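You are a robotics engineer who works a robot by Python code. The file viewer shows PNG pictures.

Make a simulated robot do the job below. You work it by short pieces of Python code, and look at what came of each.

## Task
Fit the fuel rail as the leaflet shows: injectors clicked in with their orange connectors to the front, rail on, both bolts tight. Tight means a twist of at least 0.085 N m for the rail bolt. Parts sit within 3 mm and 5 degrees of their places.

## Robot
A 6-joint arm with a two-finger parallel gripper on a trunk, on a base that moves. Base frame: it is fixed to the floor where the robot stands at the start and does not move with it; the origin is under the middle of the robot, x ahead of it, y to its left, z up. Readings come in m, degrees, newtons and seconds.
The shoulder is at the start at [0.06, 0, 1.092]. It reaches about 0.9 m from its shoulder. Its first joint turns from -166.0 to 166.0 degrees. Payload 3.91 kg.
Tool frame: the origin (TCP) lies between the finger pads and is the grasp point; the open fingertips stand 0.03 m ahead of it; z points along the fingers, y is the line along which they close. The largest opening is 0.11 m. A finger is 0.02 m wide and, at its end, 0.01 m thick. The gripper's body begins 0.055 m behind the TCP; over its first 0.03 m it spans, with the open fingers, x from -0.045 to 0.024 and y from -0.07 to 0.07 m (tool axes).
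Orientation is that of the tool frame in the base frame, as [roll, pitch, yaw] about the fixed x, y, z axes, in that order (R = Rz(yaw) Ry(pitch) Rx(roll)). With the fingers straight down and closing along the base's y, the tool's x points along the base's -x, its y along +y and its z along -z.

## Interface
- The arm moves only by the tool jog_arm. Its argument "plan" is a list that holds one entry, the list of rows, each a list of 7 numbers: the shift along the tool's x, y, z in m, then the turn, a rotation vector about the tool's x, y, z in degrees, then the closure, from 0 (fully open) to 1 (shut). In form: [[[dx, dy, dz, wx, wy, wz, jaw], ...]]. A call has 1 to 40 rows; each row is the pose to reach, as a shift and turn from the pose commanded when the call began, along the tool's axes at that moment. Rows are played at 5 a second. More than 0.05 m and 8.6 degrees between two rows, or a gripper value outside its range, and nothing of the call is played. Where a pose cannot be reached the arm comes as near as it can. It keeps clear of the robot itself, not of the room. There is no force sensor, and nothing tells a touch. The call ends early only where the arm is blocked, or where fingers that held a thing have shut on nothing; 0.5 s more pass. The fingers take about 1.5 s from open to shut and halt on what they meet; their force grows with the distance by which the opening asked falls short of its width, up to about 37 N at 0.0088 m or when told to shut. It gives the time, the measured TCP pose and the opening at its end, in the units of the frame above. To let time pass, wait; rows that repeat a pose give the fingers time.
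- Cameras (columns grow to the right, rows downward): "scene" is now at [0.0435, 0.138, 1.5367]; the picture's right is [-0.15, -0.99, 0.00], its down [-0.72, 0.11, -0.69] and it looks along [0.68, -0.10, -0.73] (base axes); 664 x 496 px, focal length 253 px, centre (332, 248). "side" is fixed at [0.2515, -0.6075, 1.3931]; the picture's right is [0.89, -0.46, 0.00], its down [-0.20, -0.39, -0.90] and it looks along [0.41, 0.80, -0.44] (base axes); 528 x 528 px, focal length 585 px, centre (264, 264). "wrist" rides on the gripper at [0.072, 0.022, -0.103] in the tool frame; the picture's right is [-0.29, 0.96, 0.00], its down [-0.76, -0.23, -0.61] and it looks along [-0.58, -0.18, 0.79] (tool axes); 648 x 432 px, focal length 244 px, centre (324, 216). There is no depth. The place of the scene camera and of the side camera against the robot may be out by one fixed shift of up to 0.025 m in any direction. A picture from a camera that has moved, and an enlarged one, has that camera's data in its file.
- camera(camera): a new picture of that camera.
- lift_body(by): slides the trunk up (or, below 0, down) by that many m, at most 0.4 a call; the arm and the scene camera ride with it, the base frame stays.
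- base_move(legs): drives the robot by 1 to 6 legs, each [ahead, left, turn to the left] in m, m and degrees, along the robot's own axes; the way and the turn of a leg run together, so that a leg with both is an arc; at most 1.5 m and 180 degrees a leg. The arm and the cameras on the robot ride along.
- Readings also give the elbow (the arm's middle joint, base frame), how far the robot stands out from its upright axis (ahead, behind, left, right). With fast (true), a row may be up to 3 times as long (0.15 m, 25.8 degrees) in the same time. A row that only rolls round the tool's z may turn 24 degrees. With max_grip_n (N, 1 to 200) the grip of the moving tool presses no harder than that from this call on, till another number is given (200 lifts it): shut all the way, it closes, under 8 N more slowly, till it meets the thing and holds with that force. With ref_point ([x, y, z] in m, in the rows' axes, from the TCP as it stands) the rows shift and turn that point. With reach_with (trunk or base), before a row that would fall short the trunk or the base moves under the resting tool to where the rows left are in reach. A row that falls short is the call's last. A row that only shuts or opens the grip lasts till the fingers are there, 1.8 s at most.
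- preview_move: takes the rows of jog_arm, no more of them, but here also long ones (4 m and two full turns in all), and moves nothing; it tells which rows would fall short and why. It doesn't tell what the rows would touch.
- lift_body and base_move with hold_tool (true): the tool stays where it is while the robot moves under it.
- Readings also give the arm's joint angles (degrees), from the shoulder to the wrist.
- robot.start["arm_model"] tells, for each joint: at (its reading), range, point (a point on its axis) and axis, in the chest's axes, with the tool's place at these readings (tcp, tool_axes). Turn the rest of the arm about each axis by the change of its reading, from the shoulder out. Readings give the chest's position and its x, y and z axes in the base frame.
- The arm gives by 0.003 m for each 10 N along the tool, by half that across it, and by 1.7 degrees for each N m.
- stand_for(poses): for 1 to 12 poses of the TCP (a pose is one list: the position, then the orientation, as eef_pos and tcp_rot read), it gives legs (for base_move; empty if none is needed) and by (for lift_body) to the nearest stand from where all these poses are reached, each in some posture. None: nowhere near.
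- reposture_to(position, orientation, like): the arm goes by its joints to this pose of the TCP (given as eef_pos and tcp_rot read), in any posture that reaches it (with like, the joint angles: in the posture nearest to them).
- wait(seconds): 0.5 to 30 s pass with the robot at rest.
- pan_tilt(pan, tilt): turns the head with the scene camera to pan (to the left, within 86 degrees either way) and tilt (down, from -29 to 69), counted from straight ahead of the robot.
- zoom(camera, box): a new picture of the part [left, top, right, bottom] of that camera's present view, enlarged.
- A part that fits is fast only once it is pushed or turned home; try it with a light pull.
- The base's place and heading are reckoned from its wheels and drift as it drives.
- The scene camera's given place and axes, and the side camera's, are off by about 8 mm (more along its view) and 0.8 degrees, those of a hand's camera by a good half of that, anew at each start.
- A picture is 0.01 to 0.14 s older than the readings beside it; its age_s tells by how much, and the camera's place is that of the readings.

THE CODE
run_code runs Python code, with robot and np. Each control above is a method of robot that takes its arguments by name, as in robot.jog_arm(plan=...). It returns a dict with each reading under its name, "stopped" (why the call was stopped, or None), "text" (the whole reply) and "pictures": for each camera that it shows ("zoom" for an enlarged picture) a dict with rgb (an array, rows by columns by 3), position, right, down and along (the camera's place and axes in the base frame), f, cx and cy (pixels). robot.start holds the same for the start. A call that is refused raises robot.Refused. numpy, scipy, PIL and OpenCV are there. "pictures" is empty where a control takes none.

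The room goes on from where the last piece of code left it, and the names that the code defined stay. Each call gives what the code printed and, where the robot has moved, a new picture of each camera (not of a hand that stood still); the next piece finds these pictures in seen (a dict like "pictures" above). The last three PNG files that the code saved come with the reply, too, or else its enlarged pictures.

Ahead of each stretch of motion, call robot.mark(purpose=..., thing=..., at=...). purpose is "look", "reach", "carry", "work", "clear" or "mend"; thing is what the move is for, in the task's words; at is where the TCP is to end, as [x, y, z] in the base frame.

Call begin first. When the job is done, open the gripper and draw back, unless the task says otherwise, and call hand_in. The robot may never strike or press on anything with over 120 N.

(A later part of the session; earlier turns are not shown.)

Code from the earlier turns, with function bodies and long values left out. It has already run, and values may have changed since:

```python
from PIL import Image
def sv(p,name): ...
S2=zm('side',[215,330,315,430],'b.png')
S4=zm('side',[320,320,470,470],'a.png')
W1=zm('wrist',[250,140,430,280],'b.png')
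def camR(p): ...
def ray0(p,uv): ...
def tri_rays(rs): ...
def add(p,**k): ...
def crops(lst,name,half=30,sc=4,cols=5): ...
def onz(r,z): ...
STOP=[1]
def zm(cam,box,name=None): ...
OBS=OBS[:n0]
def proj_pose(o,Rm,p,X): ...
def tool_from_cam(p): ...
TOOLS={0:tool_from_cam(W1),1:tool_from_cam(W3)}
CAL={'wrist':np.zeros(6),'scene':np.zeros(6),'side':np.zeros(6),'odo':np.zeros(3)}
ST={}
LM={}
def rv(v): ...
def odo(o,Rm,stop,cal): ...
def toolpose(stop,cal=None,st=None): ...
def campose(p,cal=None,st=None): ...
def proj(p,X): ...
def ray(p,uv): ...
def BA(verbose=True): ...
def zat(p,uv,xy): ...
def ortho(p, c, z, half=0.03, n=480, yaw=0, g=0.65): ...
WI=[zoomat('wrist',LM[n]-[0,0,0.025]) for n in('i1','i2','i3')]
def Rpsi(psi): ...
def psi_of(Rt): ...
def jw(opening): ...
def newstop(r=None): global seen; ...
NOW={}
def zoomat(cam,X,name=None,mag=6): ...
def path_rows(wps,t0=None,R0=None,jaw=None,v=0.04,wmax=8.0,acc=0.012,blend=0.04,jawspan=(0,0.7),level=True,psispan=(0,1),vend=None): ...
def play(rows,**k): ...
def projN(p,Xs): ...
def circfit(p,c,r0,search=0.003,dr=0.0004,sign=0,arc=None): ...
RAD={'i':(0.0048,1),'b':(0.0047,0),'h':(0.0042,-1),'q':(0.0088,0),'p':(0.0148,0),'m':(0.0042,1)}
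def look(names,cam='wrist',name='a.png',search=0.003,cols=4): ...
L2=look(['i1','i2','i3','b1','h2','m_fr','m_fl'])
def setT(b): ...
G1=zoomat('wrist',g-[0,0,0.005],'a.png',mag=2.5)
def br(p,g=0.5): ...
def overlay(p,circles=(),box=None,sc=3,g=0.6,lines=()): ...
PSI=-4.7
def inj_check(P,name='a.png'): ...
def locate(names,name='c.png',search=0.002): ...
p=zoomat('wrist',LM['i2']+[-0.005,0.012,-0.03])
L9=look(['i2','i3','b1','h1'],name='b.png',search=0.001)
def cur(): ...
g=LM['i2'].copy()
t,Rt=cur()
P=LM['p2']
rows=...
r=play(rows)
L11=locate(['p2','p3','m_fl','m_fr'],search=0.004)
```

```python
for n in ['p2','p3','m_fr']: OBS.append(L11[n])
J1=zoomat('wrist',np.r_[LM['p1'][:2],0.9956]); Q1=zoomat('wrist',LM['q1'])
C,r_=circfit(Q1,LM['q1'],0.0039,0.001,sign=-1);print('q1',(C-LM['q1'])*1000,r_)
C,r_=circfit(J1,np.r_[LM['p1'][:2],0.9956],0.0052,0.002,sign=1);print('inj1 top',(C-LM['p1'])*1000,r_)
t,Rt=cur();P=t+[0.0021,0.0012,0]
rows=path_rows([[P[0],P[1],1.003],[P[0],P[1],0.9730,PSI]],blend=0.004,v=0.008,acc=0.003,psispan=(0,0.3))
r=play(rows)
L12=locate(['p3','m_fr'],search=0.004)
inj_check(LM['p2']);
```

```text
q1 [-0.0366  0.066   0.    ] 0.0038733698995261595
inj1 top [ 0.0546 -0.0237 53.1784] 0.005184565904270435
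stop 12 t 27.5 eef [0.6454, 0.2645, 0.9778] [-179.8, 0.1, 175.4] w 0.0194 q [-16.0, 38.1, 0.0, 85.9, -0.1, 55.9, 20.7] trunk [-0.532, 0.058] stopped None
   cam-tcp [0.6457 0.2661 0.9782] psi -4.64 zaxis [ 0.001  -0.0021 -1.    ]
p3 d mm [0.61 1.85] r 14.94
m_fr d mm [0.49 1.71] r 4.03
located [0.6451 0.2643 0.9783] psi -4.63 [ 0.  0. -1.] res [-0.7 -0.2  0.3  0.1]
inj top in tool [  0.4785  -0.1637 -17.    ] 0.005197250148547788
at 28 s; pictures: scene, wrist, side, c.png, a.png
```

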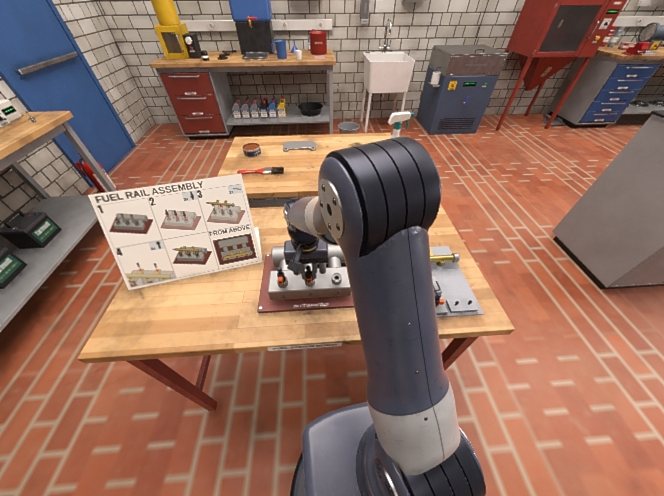

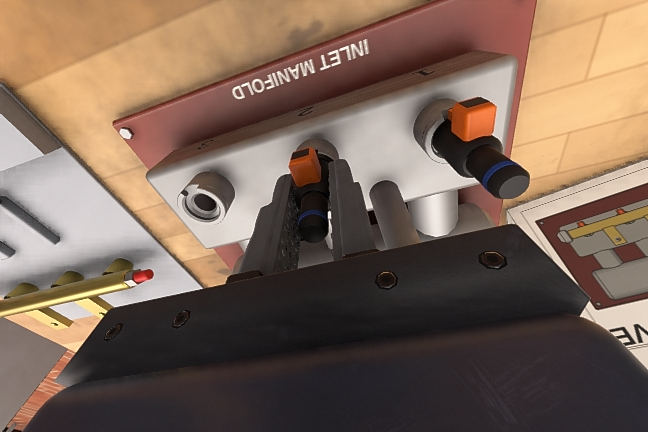

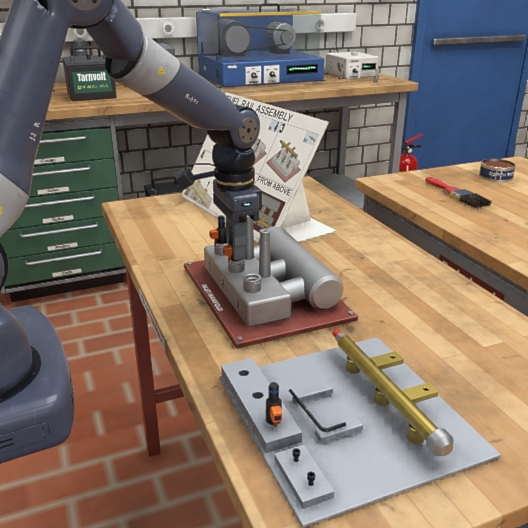

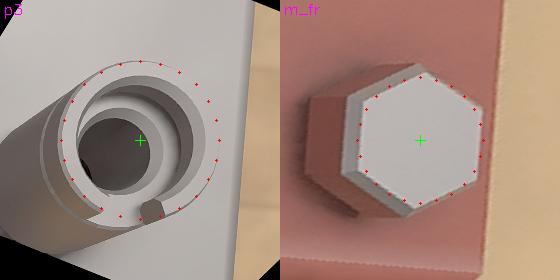

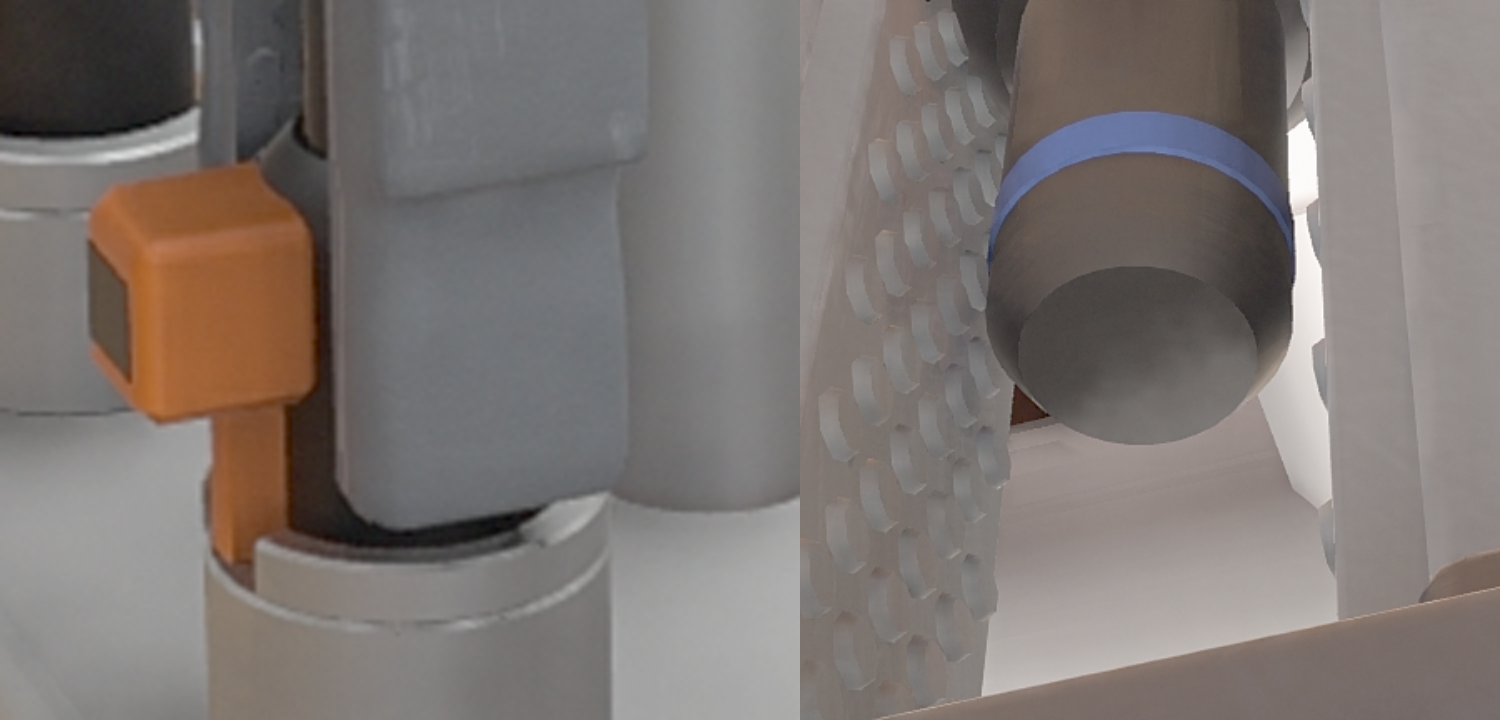

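```python
robot.mark(purpose='work',thing='injector 2',at=[0.6451,0.2643,0.9783])
z0=TOOLS[STOP[0]][0][2]
r=play([[0,0,-d,0,0,0,1.0] for d in (0.003,0.006,0.0072)])
L13=locate(['p3','m_fr'],search=0.004)
print('rise',TOOLS[STOP[0]][0][2]-z0)
Image.fromarray(np.hstack([ortho(L2['i3'][0],LM['i3'],0.911,0.03,500,yaw=72),ortho(S2,LM['i3'],0.907,0.03,500,yaw=72),ortho(W1,LM['i3'],0.911,0.03,500,yaw=72)])).save('b.png')
```

```text
stop 13 t 28.3 eef [0.6455, 0.2645, 0.9778] [-179.8, 0.0, 175.4] w 0.0194 q [-16.0, 38.0, 0.0, 86.0, -0.1, 56.0, 20.7] trunk [-0.532, 0.058] stopped None
   cam-tcp [0.6458 0.2661 0.9782] psi -4.64 zaxis [ 0.0003 -0.0024 -1.    ]
p3 d mm [0.58 1.86] r 14.92
m_fr d mm [0.48 1.7 ] r 4.02
located [0.6452 0.2643 0.9783] psi -4.64 [ 0.  0. -1.] res [-0.7 -0.1  0.3  0.1]
rise -3.794676896495819e-05
at 28 s; pictures: scene, wrist, side, c.png, b.png
```

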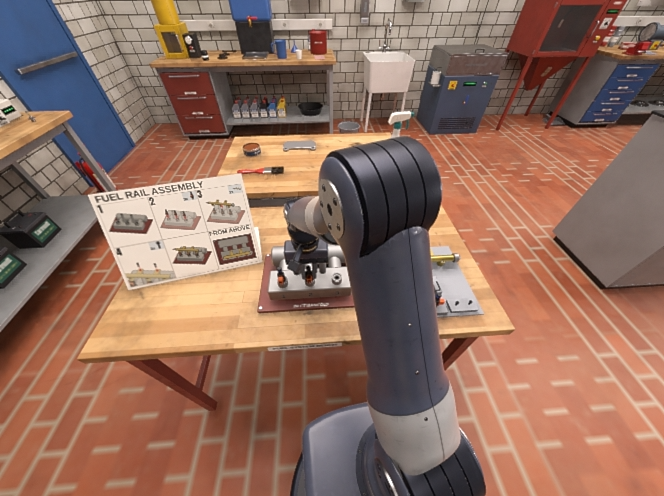

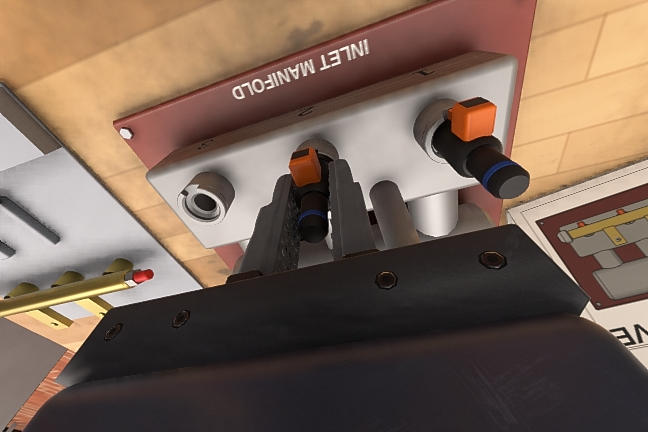

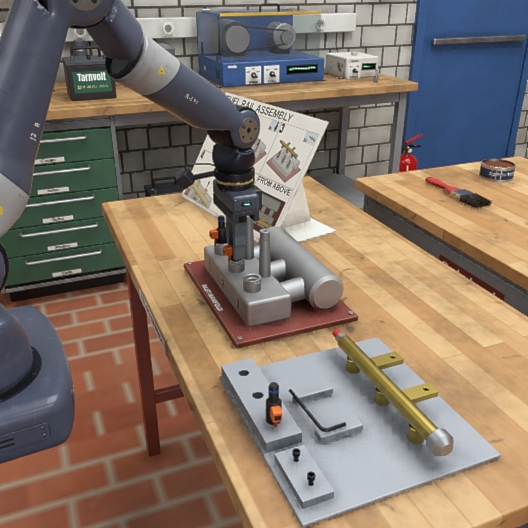

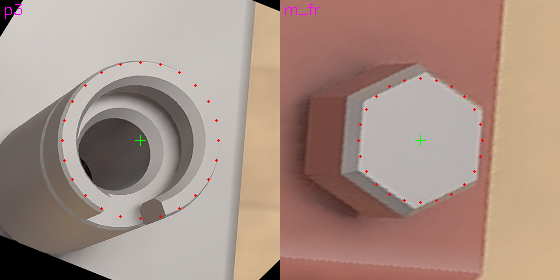

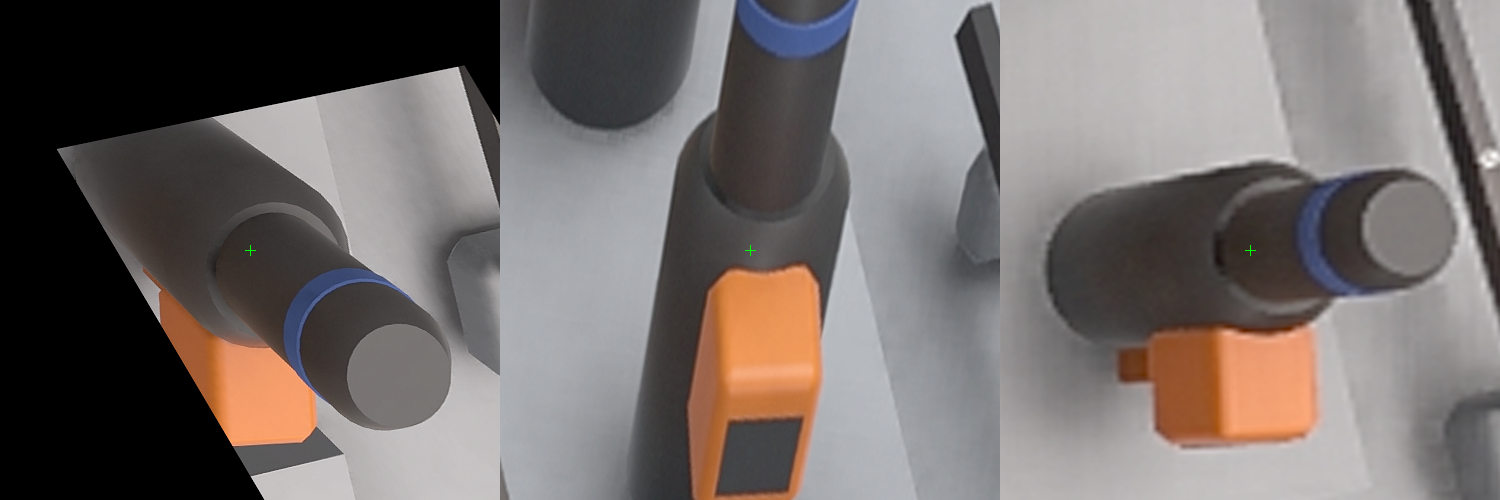

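```python
robot.mark(purpose='clear',thing='injector 2',at=[0.645,0.264,1.04])
r=play([[0,0,0,0,0,0,jw(0.040)]]);print('spring-back',TOOLS[STOP[0]][0][2]-z0)
L14=locate(['p3','m_fr'],search=0.004)
t,Rt=cur();g=LM['i3'].copy();g[2]=0.923
robot.mark(purpose='reach',thing='injector 3',at=[float(a) for a in g])
rows=path_rows([[t[0],t[1],1.022],[t[0],t[1],1.06],[g[0],g[1],1.04],[g[0],g[1],0.985,74]],blend=[0.001,0.03,0.05],psispan=(0.14,0.92),acc=0.01)
r=play(rows)
L15=locate(['i3','b1','h1','h2'],search=0.003)
p=zoomat('wrist',LM['i3']+[-0.004,-0.012,-0.03])
Image.fromarray(ortho(p,LM['i3'],0.911,0.03,600,yaw=74)).save('a.png')
```

```text
stop 14 t 29.1 eef [0.6434, 0.2652, 0.9795] [-179.7, 0.0, 175.4] w 0.0398 q [-16.0, 37.9, 0.0, 86.0, -0.1, 56.2, 20.7] trunk [-0.532, 0.058] stopped None
   cam-tcp [0.6456 0.2647 0.9794] psi -4.66 zaxis [ 0.0009 -0.0013 -1.    ]
spring-back 0.0011759320612774182
p3 d mm [0.65 0.77] r 15.02
m_fr d mm [0.86 1.12] r 4.01
located [0.6449 0.2642 0.9797] psi -4.67 [ 0.  0. -1.] res [ 0.2 -0.3 -0.4  0.2]
stop 15 t 33.6 eef [0.5351, -0.0866, 0.9854] [-179.9, 0.1, -105.9] w 0.0398 q [33.8, 30.1, 0.0, 98.0, 0.1, 51.8, -107.9] trunk [-0.532, 0.058] stopped None
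   cam-tcp [ 0.5353 -0.0872  0.9853] psi 74.10 zaxis [ 0.0036  0.0018 -1.    ]
i3 d mm [-0.12 -0.15] r 5.19
b1 d mm [-0.07 -0.21] r 4.89
h1 d mm [0.2 0.1] r 4.25
h2 d mm [ 0.55 -0.06] r 4.25
located [ 0.5355 -0.0871  0.9851] psi 74.06 [ 0.  0. -1.] res [ 0.3  0.3 -0.3 -0.  -0.5  0.3  0.5 -0.4]
at 34 s; pictures: scene, wrist, side, c.png, a.png
```

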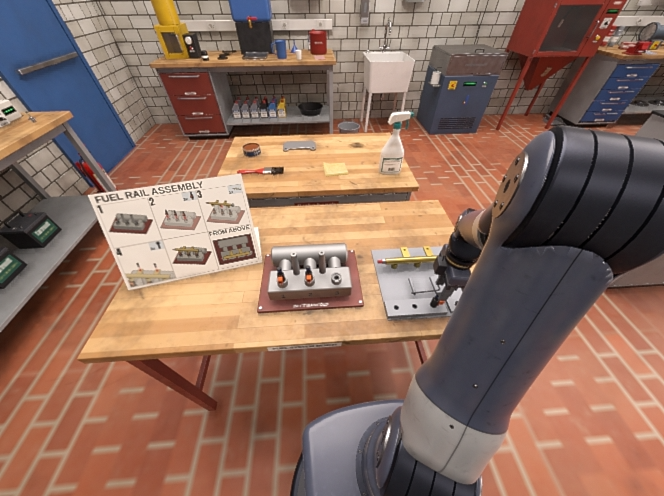

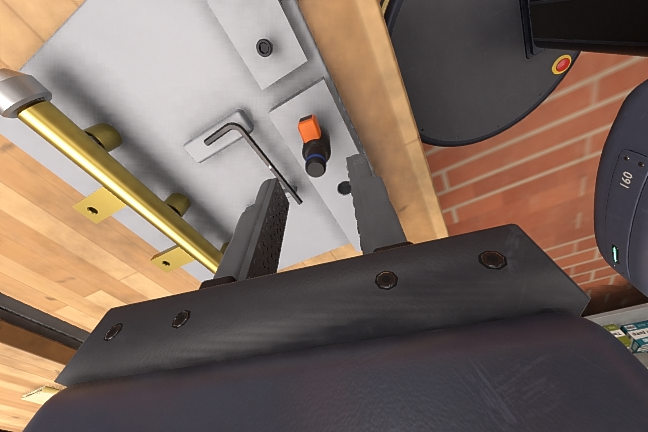

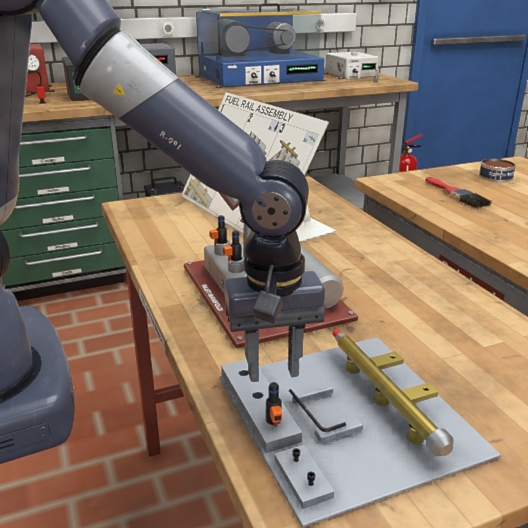

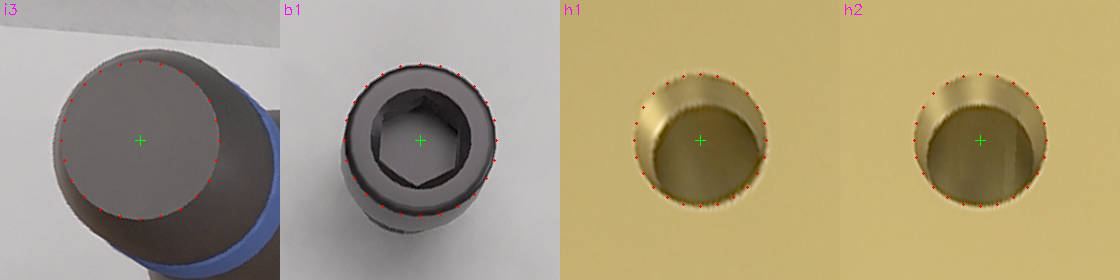

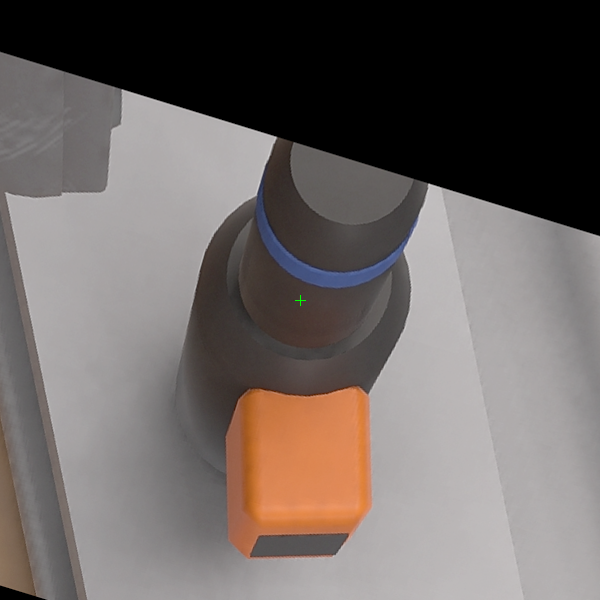

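```python
for n in L15: OBS.append(L15[n])
RW1=zm('wrist',[0,60,270,290]); RW2=zoomat('wrist',[0.70,-0.106,0.885],mag=5); BW1=L15['b1'][0]
BA(False);print(CAL['wrist'],ST[15],{n:LM[n] for n in('i3','p3')})
g=LM['i3'].copy();g[2]=0.923
rows=path_rows([[g[0],g[1],0.96],[*g,75]],acc=0.008,blend=0.01)
rows.append(rows[-1][:6]+[1.0])
r=play(rows)
assert 0.018<r['width']<0.022
RW3=NOW['wrist']
robot.mark(purpose='carry',thing='injector 3',at=[0.6378,0.1844,0.9786])
t,Rt=cur();P=LM['p3']+[0.001,0.0005,0]
rows=path_rows([[t[0],t[1],0.955],[t[0],t[1],1.03],[P[0],P[1],1.035],[P[0],P[1],1.012,PSI]],blend=[0.001,0.05,0.03],psispan=(0.12,0.85),acc=0.008)
r=play(rows)
L17=locate(['p3','m_fr','q2','h1','h2'],search=0.004)
inj_check(LM['p3']);
```

```text
[ 0.0042 -0.0013  0.0069  0.0017  0.0026  0.0063] [ 0.0001  0.0001 -0.0001  0.0004  0.0004 -0.0005] {'i3': array([ 0.5358, -0.0877,  0.9403]), 'p3': array([0.638 , 0.1844, 0.9426])}
stop 16 t 35.8 eef [0.5357, -0.0878, 0.9238] [180.0, 0.1, -104.9] w 0.0196 q [33.7, 37.9, 0.0, 99.7, 0.1, 42.5, -108.9] trunk [-0.532, 0.058] stopped None
   cam-tcp [ 0.5367 -0.0891  0.9239] psi 75.01 zaxis [-0.0031  0.0003 -1.    ]
stop 17 t 40.3 eef [0.6381, 0.1882, 1.0116] [180.0, -0.1, 175.3] w 0.0196 q [-6.5, 32.2, 0.0, 88.9, 0.1, 59.0, 11.1] trunk [-0.532, 0.058] stopped None
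   cam-tcp [0.6382 0.1864 1.0114] psi -4.77 zaxis [ 0.0015 -0.0004 -1.    ]
p3 d mm [-0.28 -0.28] r 15.01
m_fr d mm [-0.5  -0.34] r 4.01
q2 d mm [-0.43 -0.22] r 8.50
h1 d mm [-0.33 -1.26] r 4.24
h2 d mm [-0.15 -1.46] r 4.21
located [0.6386 0.1866 1.0113] psi -4.71 [ 0.  0. -1.] res [-0.3 -0.7 -0.1  0.6  0.2  0.4  1.2  0.  -0.7 -0.3]
inj top in tool [  0.8281  -0.1029 -17.    ] 0.005163324423213465
at 40 s; pictures: scene, wrist, side, c.png, a.png
```

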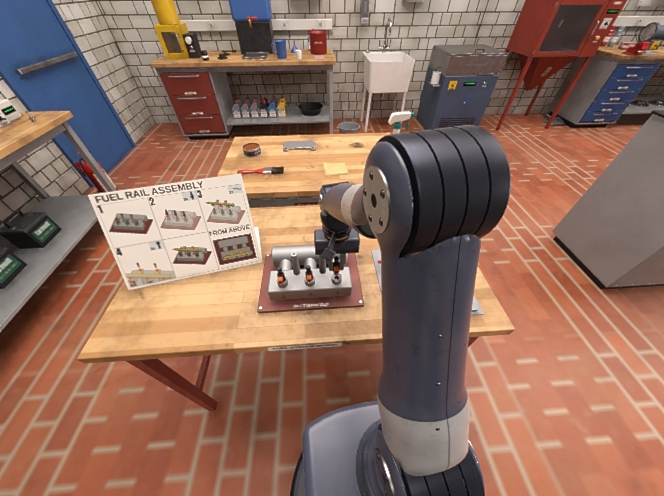

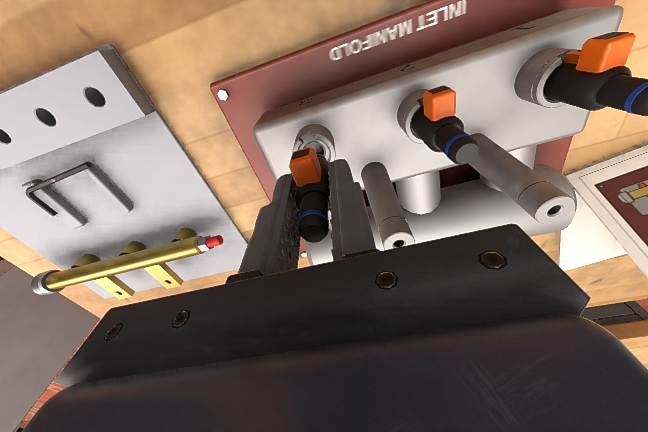

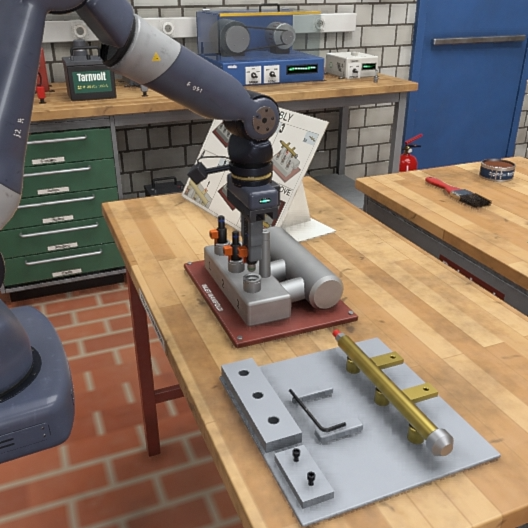

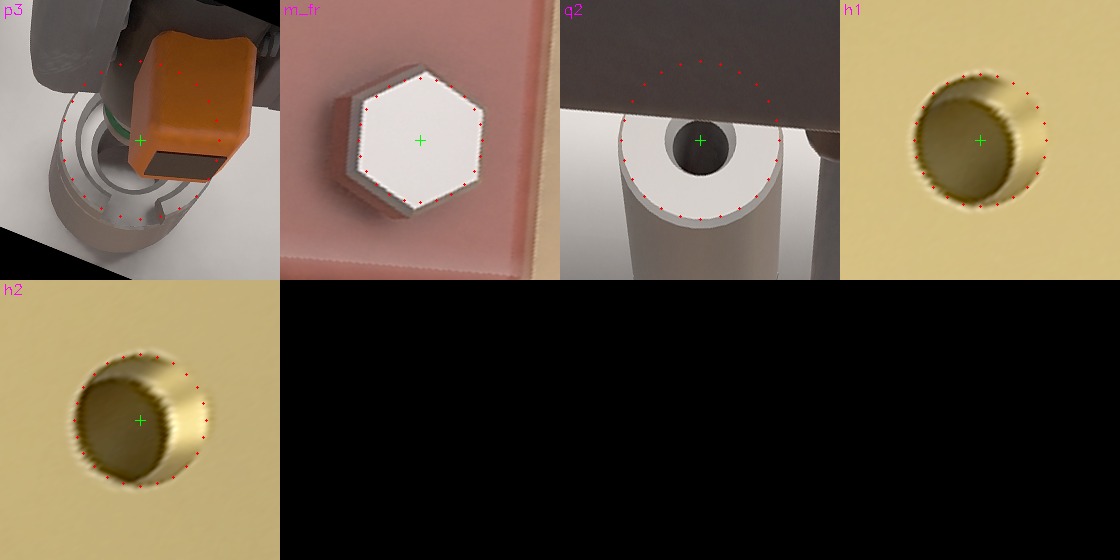

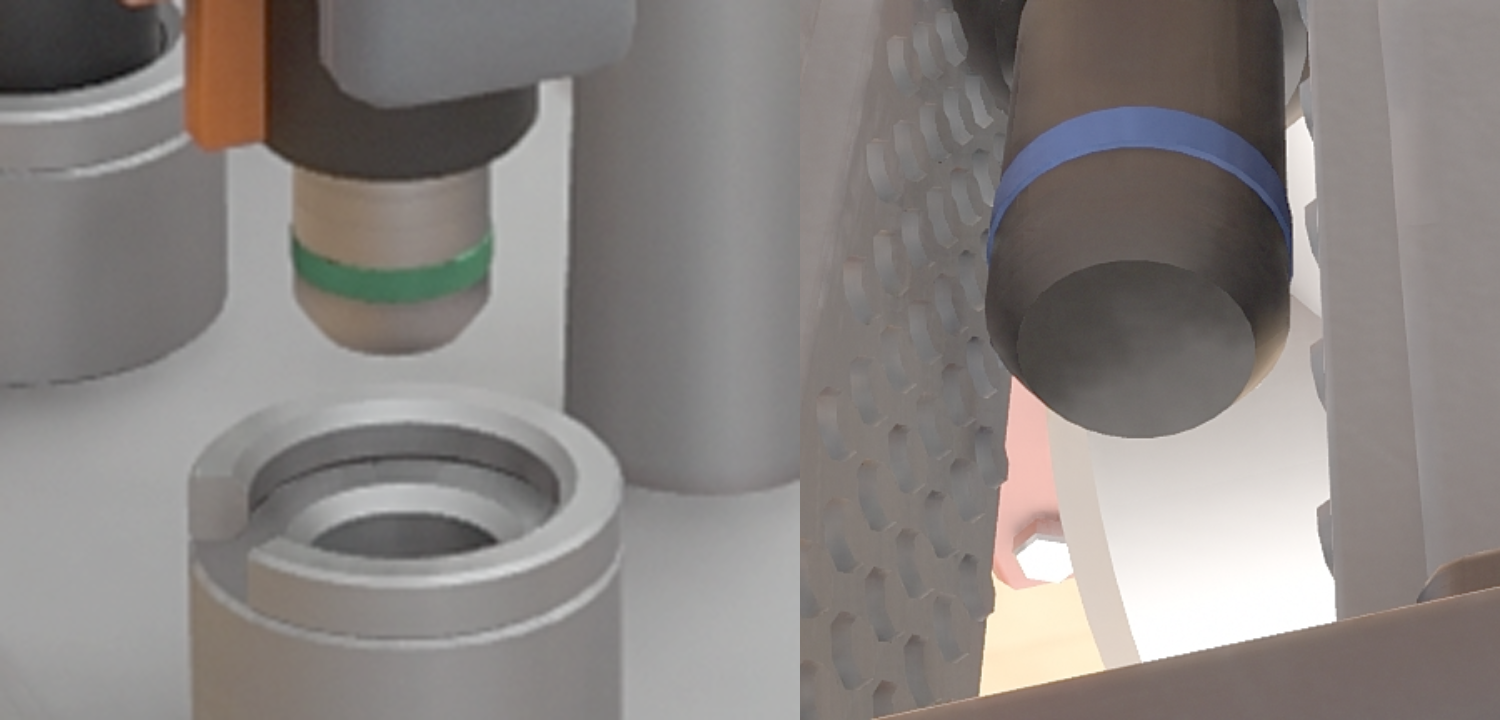

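```python
for n in ['p3','m_fr','q2','h1','h2']: OBS.append(L17[n])
RAD['q']=(0.0085,0)
Lq=look(['q1'],name='b.png',search=0.001);OBS.append(Lq['q1'])
t,Rt=cur();P=t+[0.0001,-0.0022,0]
rows=path_rows([[P[0],P[1],1.003],[P[0],P[1],0.9732,PSI]],blend=0.004,v=0.008,acc=0.003,psispan=(0,0.3))
r=play(rows)
L18=locate(['m_fr'],search=0.004)
inj_check(LM['p3']);
z0=TOOLS[STOP[0]][0][2]
if z0<0.9802:
    robot.mark(purpose='work',thing='injector 3',at=[0.6387,0.1844,0.9786])
    r=play([[0,0,-d,0,0,0,1.0] for d in (0.003,0.006,0.0075)])
    print('rise',TOOLS[STOP[0]][0][2]-z0)
```

```text
q1 d mm [0.02 0.27] r 8.50
stop 18 t 42.0 eef [0.6381, 0.1854, 0.9793] [180.0, 0.0, 175.3] w 0.0196 q [-6.2, 35.5, 0.0, 90.4, 0.1, 54.1, 10.8] trunk [-0.532, 0.058] stopped None
   cam-tcp [0.6382 0.1847 0.9792] psi -4.65 zaxis [ 0.001   0.0005 -1.    ]
m_fr d mm [-0.31  0.2 ] r 3.98
located [0.6385 0.1846 0.9792] psi -4.64 [ 0.  0. -1.] res [-0.   0.1]
inj top in tool [  0.8111  -0.0101 -17.    ] 0.005170004177646718
stop 19 t 42.7 eef [0.6381, 0.1854, 0.9793] [180.0, 0.0, 175.3] w 0.0196 q [-6.2, 35.2, 0.0, 90.7, 0.1, 54.1, 10.9] trunk [-0.532, 0.058] stopped None
   cam-tcp [0.6382 0.1847 0.9792] psi -4.65 zaxis [ 0.0009  0.0005 -1.    ]
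rise -7.1233226082156875e-06
at 43 s; pictures: scene, wrist, side, b.png, c.png, a.png
```

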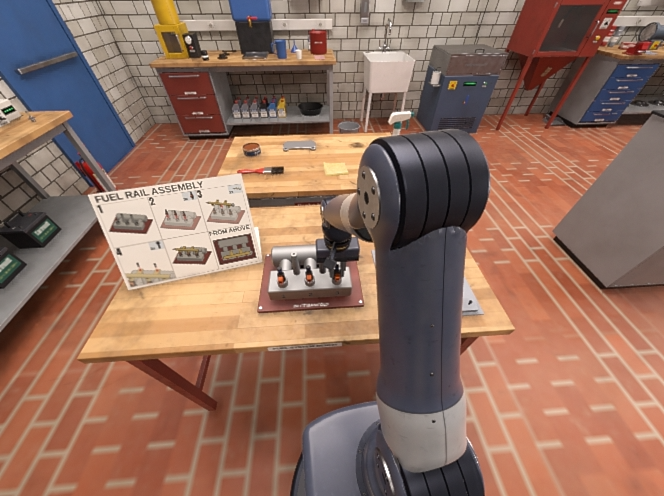

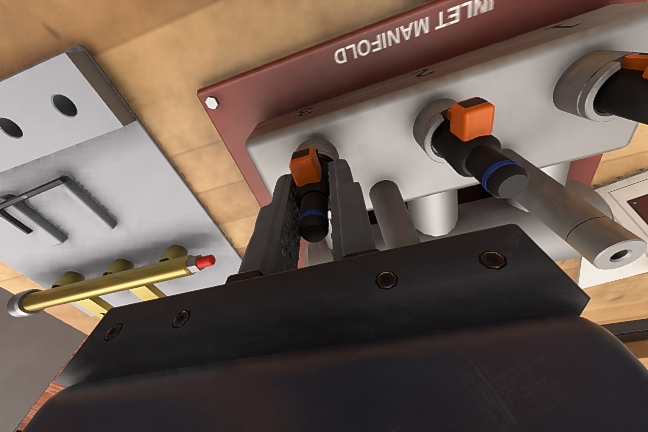

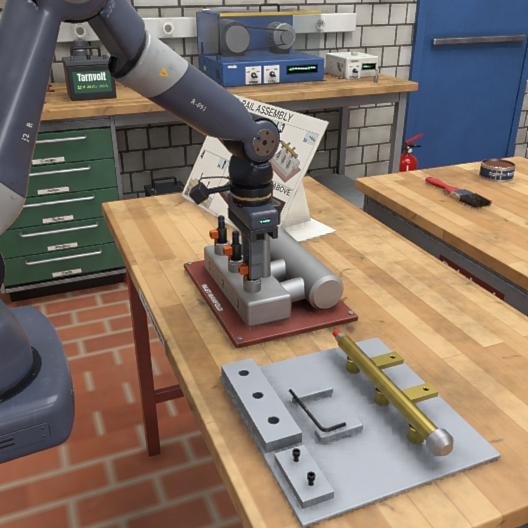

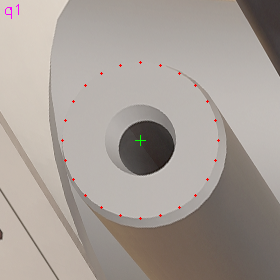

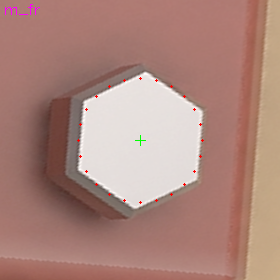

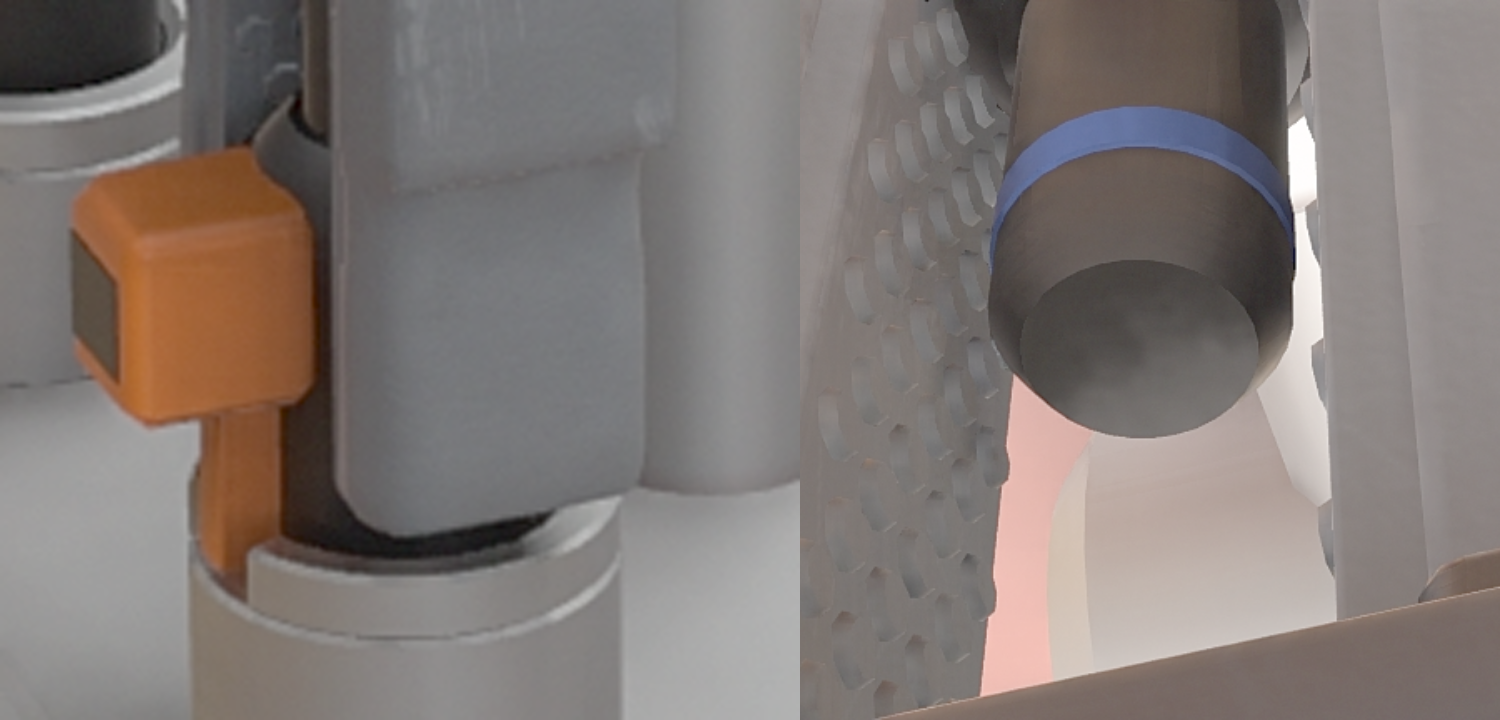

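```python
BA()
def frame(a,b):
    ey=(LM[a]-LM[b]);ey[2]=0;ey/=np.linalg.norm(ey);ex=np.cross(ey,[0,0,1]);return (LM[a]+LM[b])/2,ex,ey
hm,hx,hy=frame('h1','h2');qm,qx,qy=frame('q1','q2')
print('psi rail',np.degrees(np.arctan2(hx[1],hx[0])),'psi manifold',np.degrees(np.arctan2(qx[1],qx[0])),'p2 rel',(LM['p2']-qm)@qx,(LM['p2']-qm)@qy)
rc=hm-0.04*hx;print(rc)
print('cap end',tri_rays([ray(S4,(446,457)),(rc+[0,0,-0.004],hy)]))
o,d=ray(S4,(446,457));s=((rc-o)@hx)/(d@hx);print(o+s*d,(o+s*d-rc)@hy)
zc=(o+s*d)[2]
cs=[(np.r_[(rc+hy*k*0.08)[:2],z],0.0095) for k in(-1,0,1) for z in (0.868,0.886)]
ls=[(np.r_[(rc+hy*0.13)[:2],zc],np.r_[(rc-hy*0.13)[:2],zc])]
Image.fromarray(overlay(S4,cs,None,2,lines=ls)).save('a.png')
Image.fromarray(overlay(RW1,cs,None,2,lines=ls)).save('b.png')
```

```text
rms 0.6258803507339765
wrist [ 4.2 -1.3  6.9  1.8  2.8  6.1] +- [0.2 0.2 0.3 1.2 1.  1.1]
scene [ 10.2 -14.7   7.7  -0.4  -2.3   2.9] +- [1.  1.2 0.8 1.6 1.3 1. ]
side [ 3.6 -8.6 -9.2  2.  -4.6 -3.2] +- [1.2 0.9 1.2 1.1 1.3 1.4]
odo [ 0.2 -2.5 -0.2] +- [0.3 0.5 0.7]
stop 0 [ 0.7   0.34 -0.21  0.46 -1.72  0.26]
stop 1 [ 0.11 -0.74  0.9  -0.5  -1.51 -1.14]
stop 2 [ 0.16  0.53 -0.39 -0.93  0.02  0.74]
stop 3 [ 0.54  0.64  0.45 -0.32 -0.2  -0.31]
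stop 4 [-0.2  -0.3   0.5   0.09  0.05  1.41]
stop 5 [-0.29 -0.35 -0.19 -0.08 -0.18 -0.88]
stop 9 [-1.18 -0.78 -0.72  1.29  0.6  -0.8 ]
stop 11 [-0.44  0.43 -0.11  0.6   0.69 -0.6 ]
stop 15 [ 0.12  0.12 -0.08  0.31  0.27 -0.45]
stop 17 [ 0.46  0.14 -0.19  0.89  0.59  0.64]
b1 [ 0.5301 -0.1573  0.8915] [0.4 0.4 0.4]
b2 [ 0.5269 -0.1967  0.8915] [0.5 0.4 0.4]
h1 [ 0.7427 -0.0694  0.9049] [0.4 0.4 0.5]
h2 [ 0.736  -0.149   0.9049] [0.5 0.4 0.5]
i1 [0.5448 0.0218 0.9404] [0.3 0.3 0.4]
i2 [ 0.5403 -0.033   0.9404] [0.3 0.3 0.4]
i3 [ 0.5358 -0.0877  0.9404] [0.3 0.3 0.4]
m_br [0.7909 0.1031 0.8758] [0.6 0.4 0.4]
m_fl [0.6077 0.4164 0.8758] [0.5 0.4 0.4]
m_fr [0.5837 0.1197 0.8758] [0.3 0.3 0.4]
p1 [0.6509 0.3438 0.9426] [0.4 0.4 0.4]
p2 [0.6445 0.2641 0.9426] [0.3 0.3 0.4]
p3 [0.638  0.1844 0.9427] [0.3 0.3 0.4]
q1 [0.6876 0.3007 1.0067] [0.4 0.3 0.4]
q2 [0.6812 0.221  1.0066] [0.3 0.3 0.4]
big wrist 1 p1 [1.9772 2.6738]
tobs [-0.4 -0.4 -0.4 -1.8 -0.2 -0.5  0.4  0.7  0.5 -0.2 -0.  -0.1 -0.1 -0.1 -0.5 -0.5 -0.6 -0.7  0.4 -0.8  0.8  0.7 -0.3  0.5  0.5 -1.3 -0.8 -0.5]
psi rail -4.741775470335945 psi manifold -4.629188376865773 p2 rel -0.040049237407052726 1.4544637346542999e-05
[ 0.6995 -0.1059  0.9049]
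cap end (array([ 0.687 , -0.244 ,  0.9001]), [np.float64(1.332055183270975), np.float64(1.3320551832706735)])
[ 0.6882 -0.242   0.8966] -0.13658038519176602
at 43 s; pictures: a.png, b.png
```

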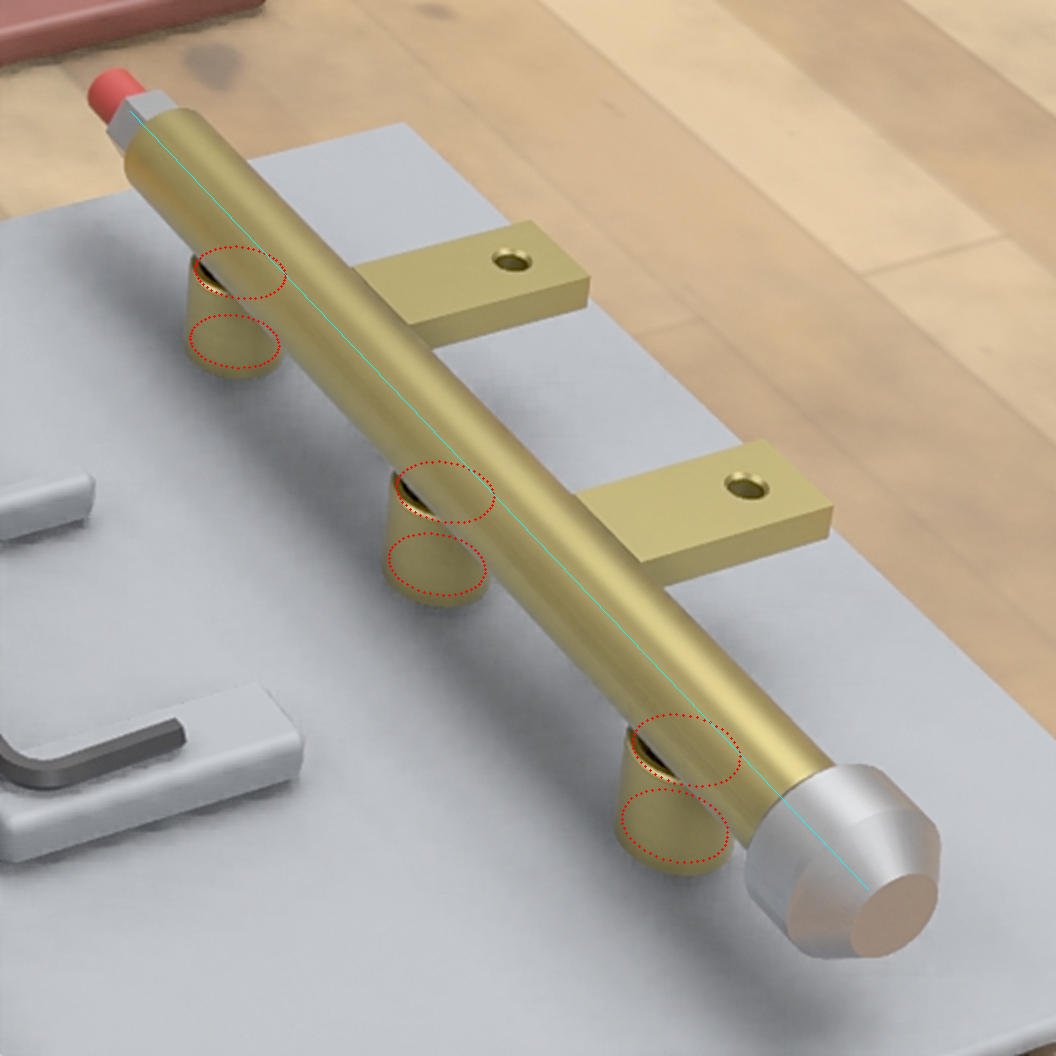

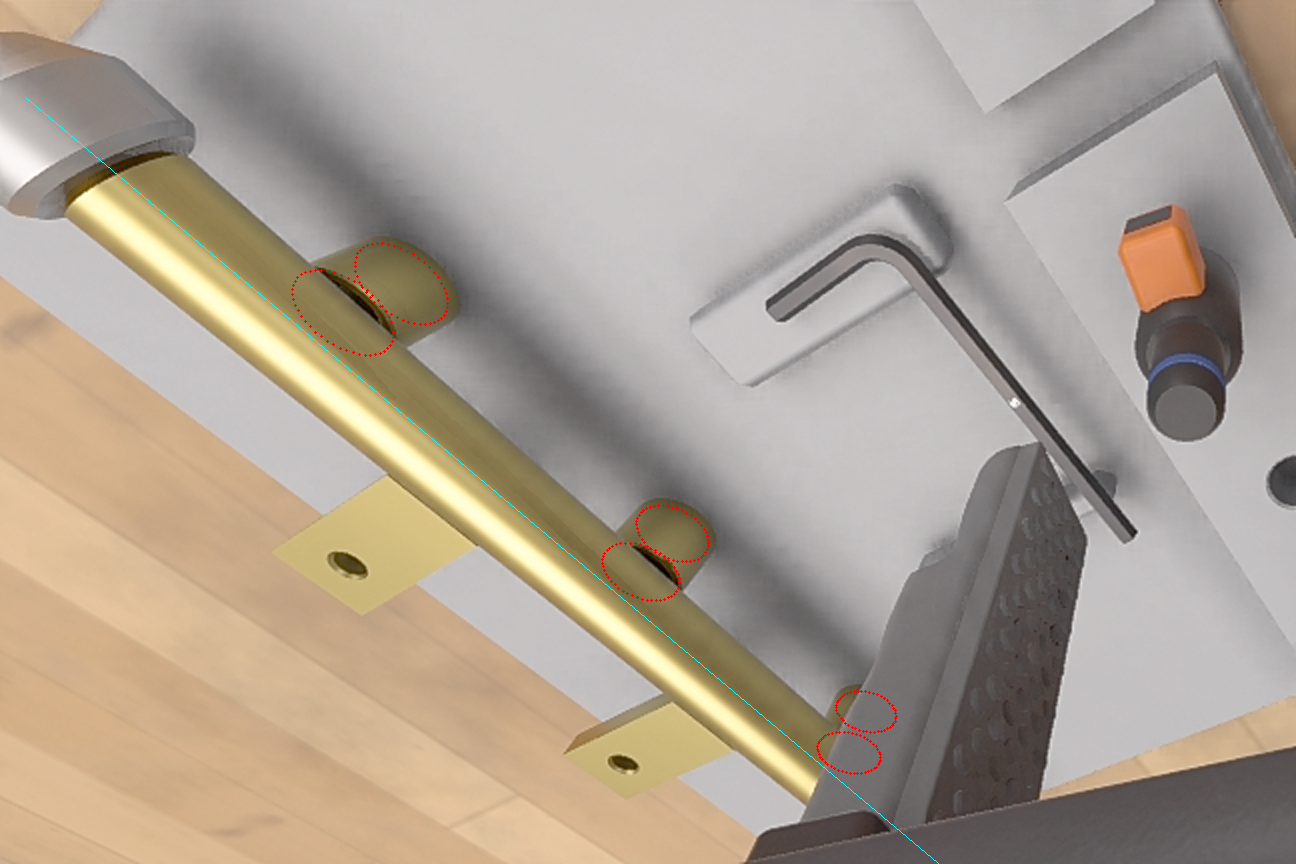

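```python
robot.mark(purpose='clear',thing='injector 3',at=[0.6385,0.1846,1.04])
r=play([[0,0,0,0,0,0,jw(0.042)]]);print('spring-back',TOOLS[STOP[0]][0][2]-z0)
L20=locate(['m_fr','q1'],search=0.005)
t,Rt=cur();g=rc.copy();g[2]=0.907
robot.mark(purpose='reach',thing='fuel rail',at=[float(a) for a in g])
rows=path_rows([[t[0],t[1],1.022],[t[0],t[1],1.06],[g[0],g[1],1.02],[g[0],g[1],0.955,85.26]],blend=[0.001,0.03,0.05],psispan=(0.14,0.92),acc=0.01)
r=play(rows)
L21=locate(['h2','h1'],search=0.004)
```

```text
stop 20 t 43.5 eef [0.6372, 0.1855, 0.9808] [180.0, 0.0, 175.3] w 0.0416 q [-6.2, 35.1, 0.0, 90.6, 0.0, 54.3, 10.9] trunk [-0.532, 0.058] stopped None
   cam-tcp [0.6386 0.1843 0.9807] psi -4.70 zaxis [-0.0005 -0.0012 -1.    ]
spring-back 0.0015377818064472581
m_fr d mm [0.41 0.08] r 4.00
q1 d mm [0.41 0.18] r 8.48
located [0.6383 0.1842 0.9807] psi -4.72 [ 0.  0. -1.] res [-0.1 -0.1 -0.   0. ]
stop 21 t 48.0 eef [0.6987, -0.1057, 0.9548] [-179.8, -0.2, -94.9] w 0.0416 q [25.8, 51.9, 0.0, 65.1, -0.2, 62.8, -111.0] trunk [-0.532, 0.058] stopped None
   cam-tcp [ 0.6998 -0.1069  0.9547] psi 85.20 zaxis [ 0.001  -0.0055 -1.    ]
h2 d mm [ 0.2  -1.69] r 4.22
h1 d mm [ 0.03 -2.24] r 4.27
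located [ 0.6993 -0.1054  0.9555] psi 85.19 [ 0.  0. -1.] res [ 0.2 -0.3 -0.   0.7]
at 48 s; pictures: scene, wrist, side, c.png
```

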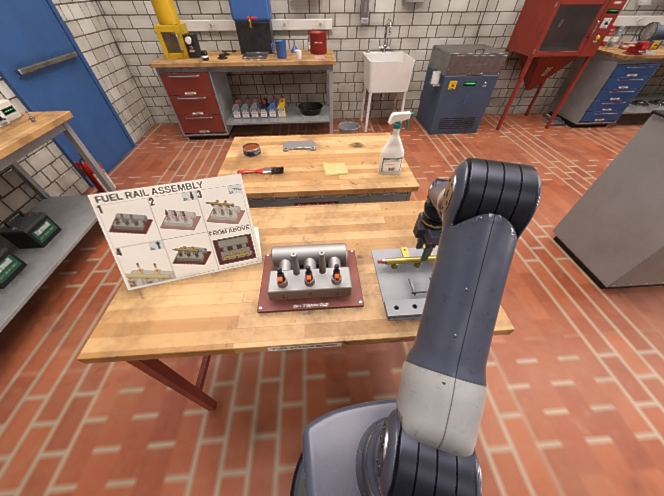

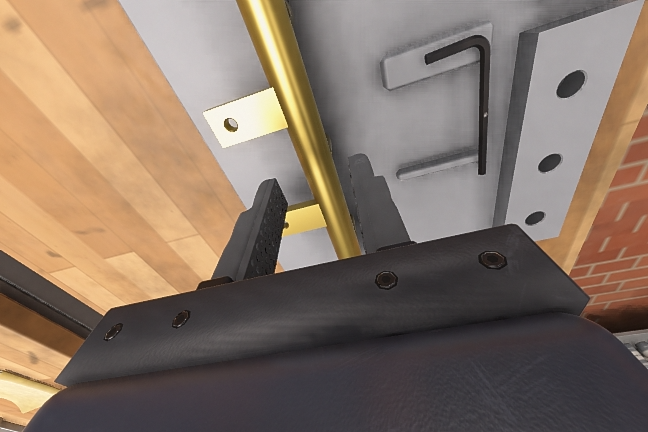

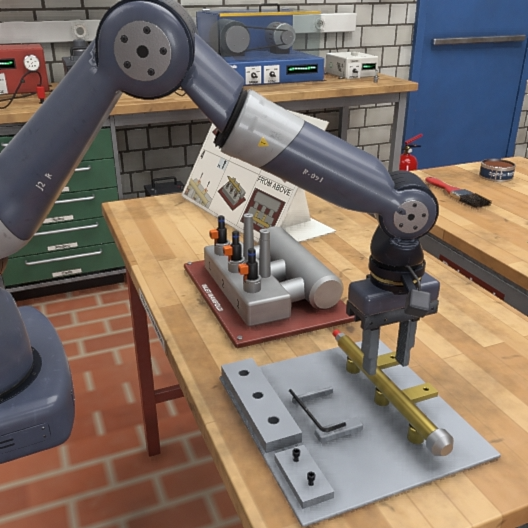

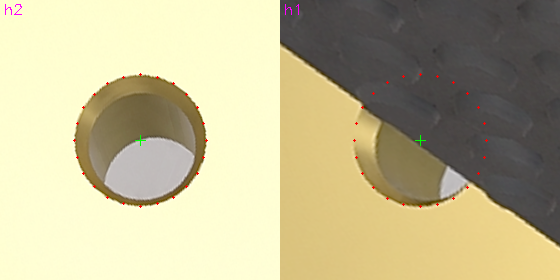

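```python
s=zoomat('side',LM['p2']+[0.01,0,0.03]);c=zoomat('scene',LM['p2']+[0.0,0,0.02])
cs=[(np.r_[LM[n][:2],0.9958],0.0052) for n in('p1','p2','p3')]
Image.fromarray(overlay(s,cs,None,2,0.7)).save('a.png');Image.fromarray(overlay(c,cs,[100,100,560,400],2,0.7)).save('b.png')
SB0=s
rows=path_rows([[g[0],g[1],0.935],[*g,85.26]],acc=0.008,blend=0.01)
rows.append(rows[-1][:6]+[1.0])
r=play(rows)
zoomat('side',rc,'c.png',mag=4)
HG0=zoomat('wrist',LM['h2'])
t,Rt=toolpose(STOP[0]);C,r_=circfit(HG0,LM['h2'],0.00425,0.003,sign=-1);print('h2 in tool',Rt.T@(C-t)*1000,r_)
```

```text
stop 22 t 50.1 eef [0.7003, -0.1064, 0.9065] [-179.9, -0.1, -94.9] w 0.0219 q [25.8, 56.6, 0.0, 65.8, -0.2, 57.5, -111.0] trunk [-0.532, 0.058] stopped None
   cam-tcp [ 0.7012 -0.1074  0.9073] psi 85.24 zaxis [ 0.0007 -0.0024 -1.    ]
h2 in tool [ 39.3144 -40.3785   2.4808] 0.004270261381182041
at 50 s; pictures: scene, wrist, side, a.png, b.png, c.png
```

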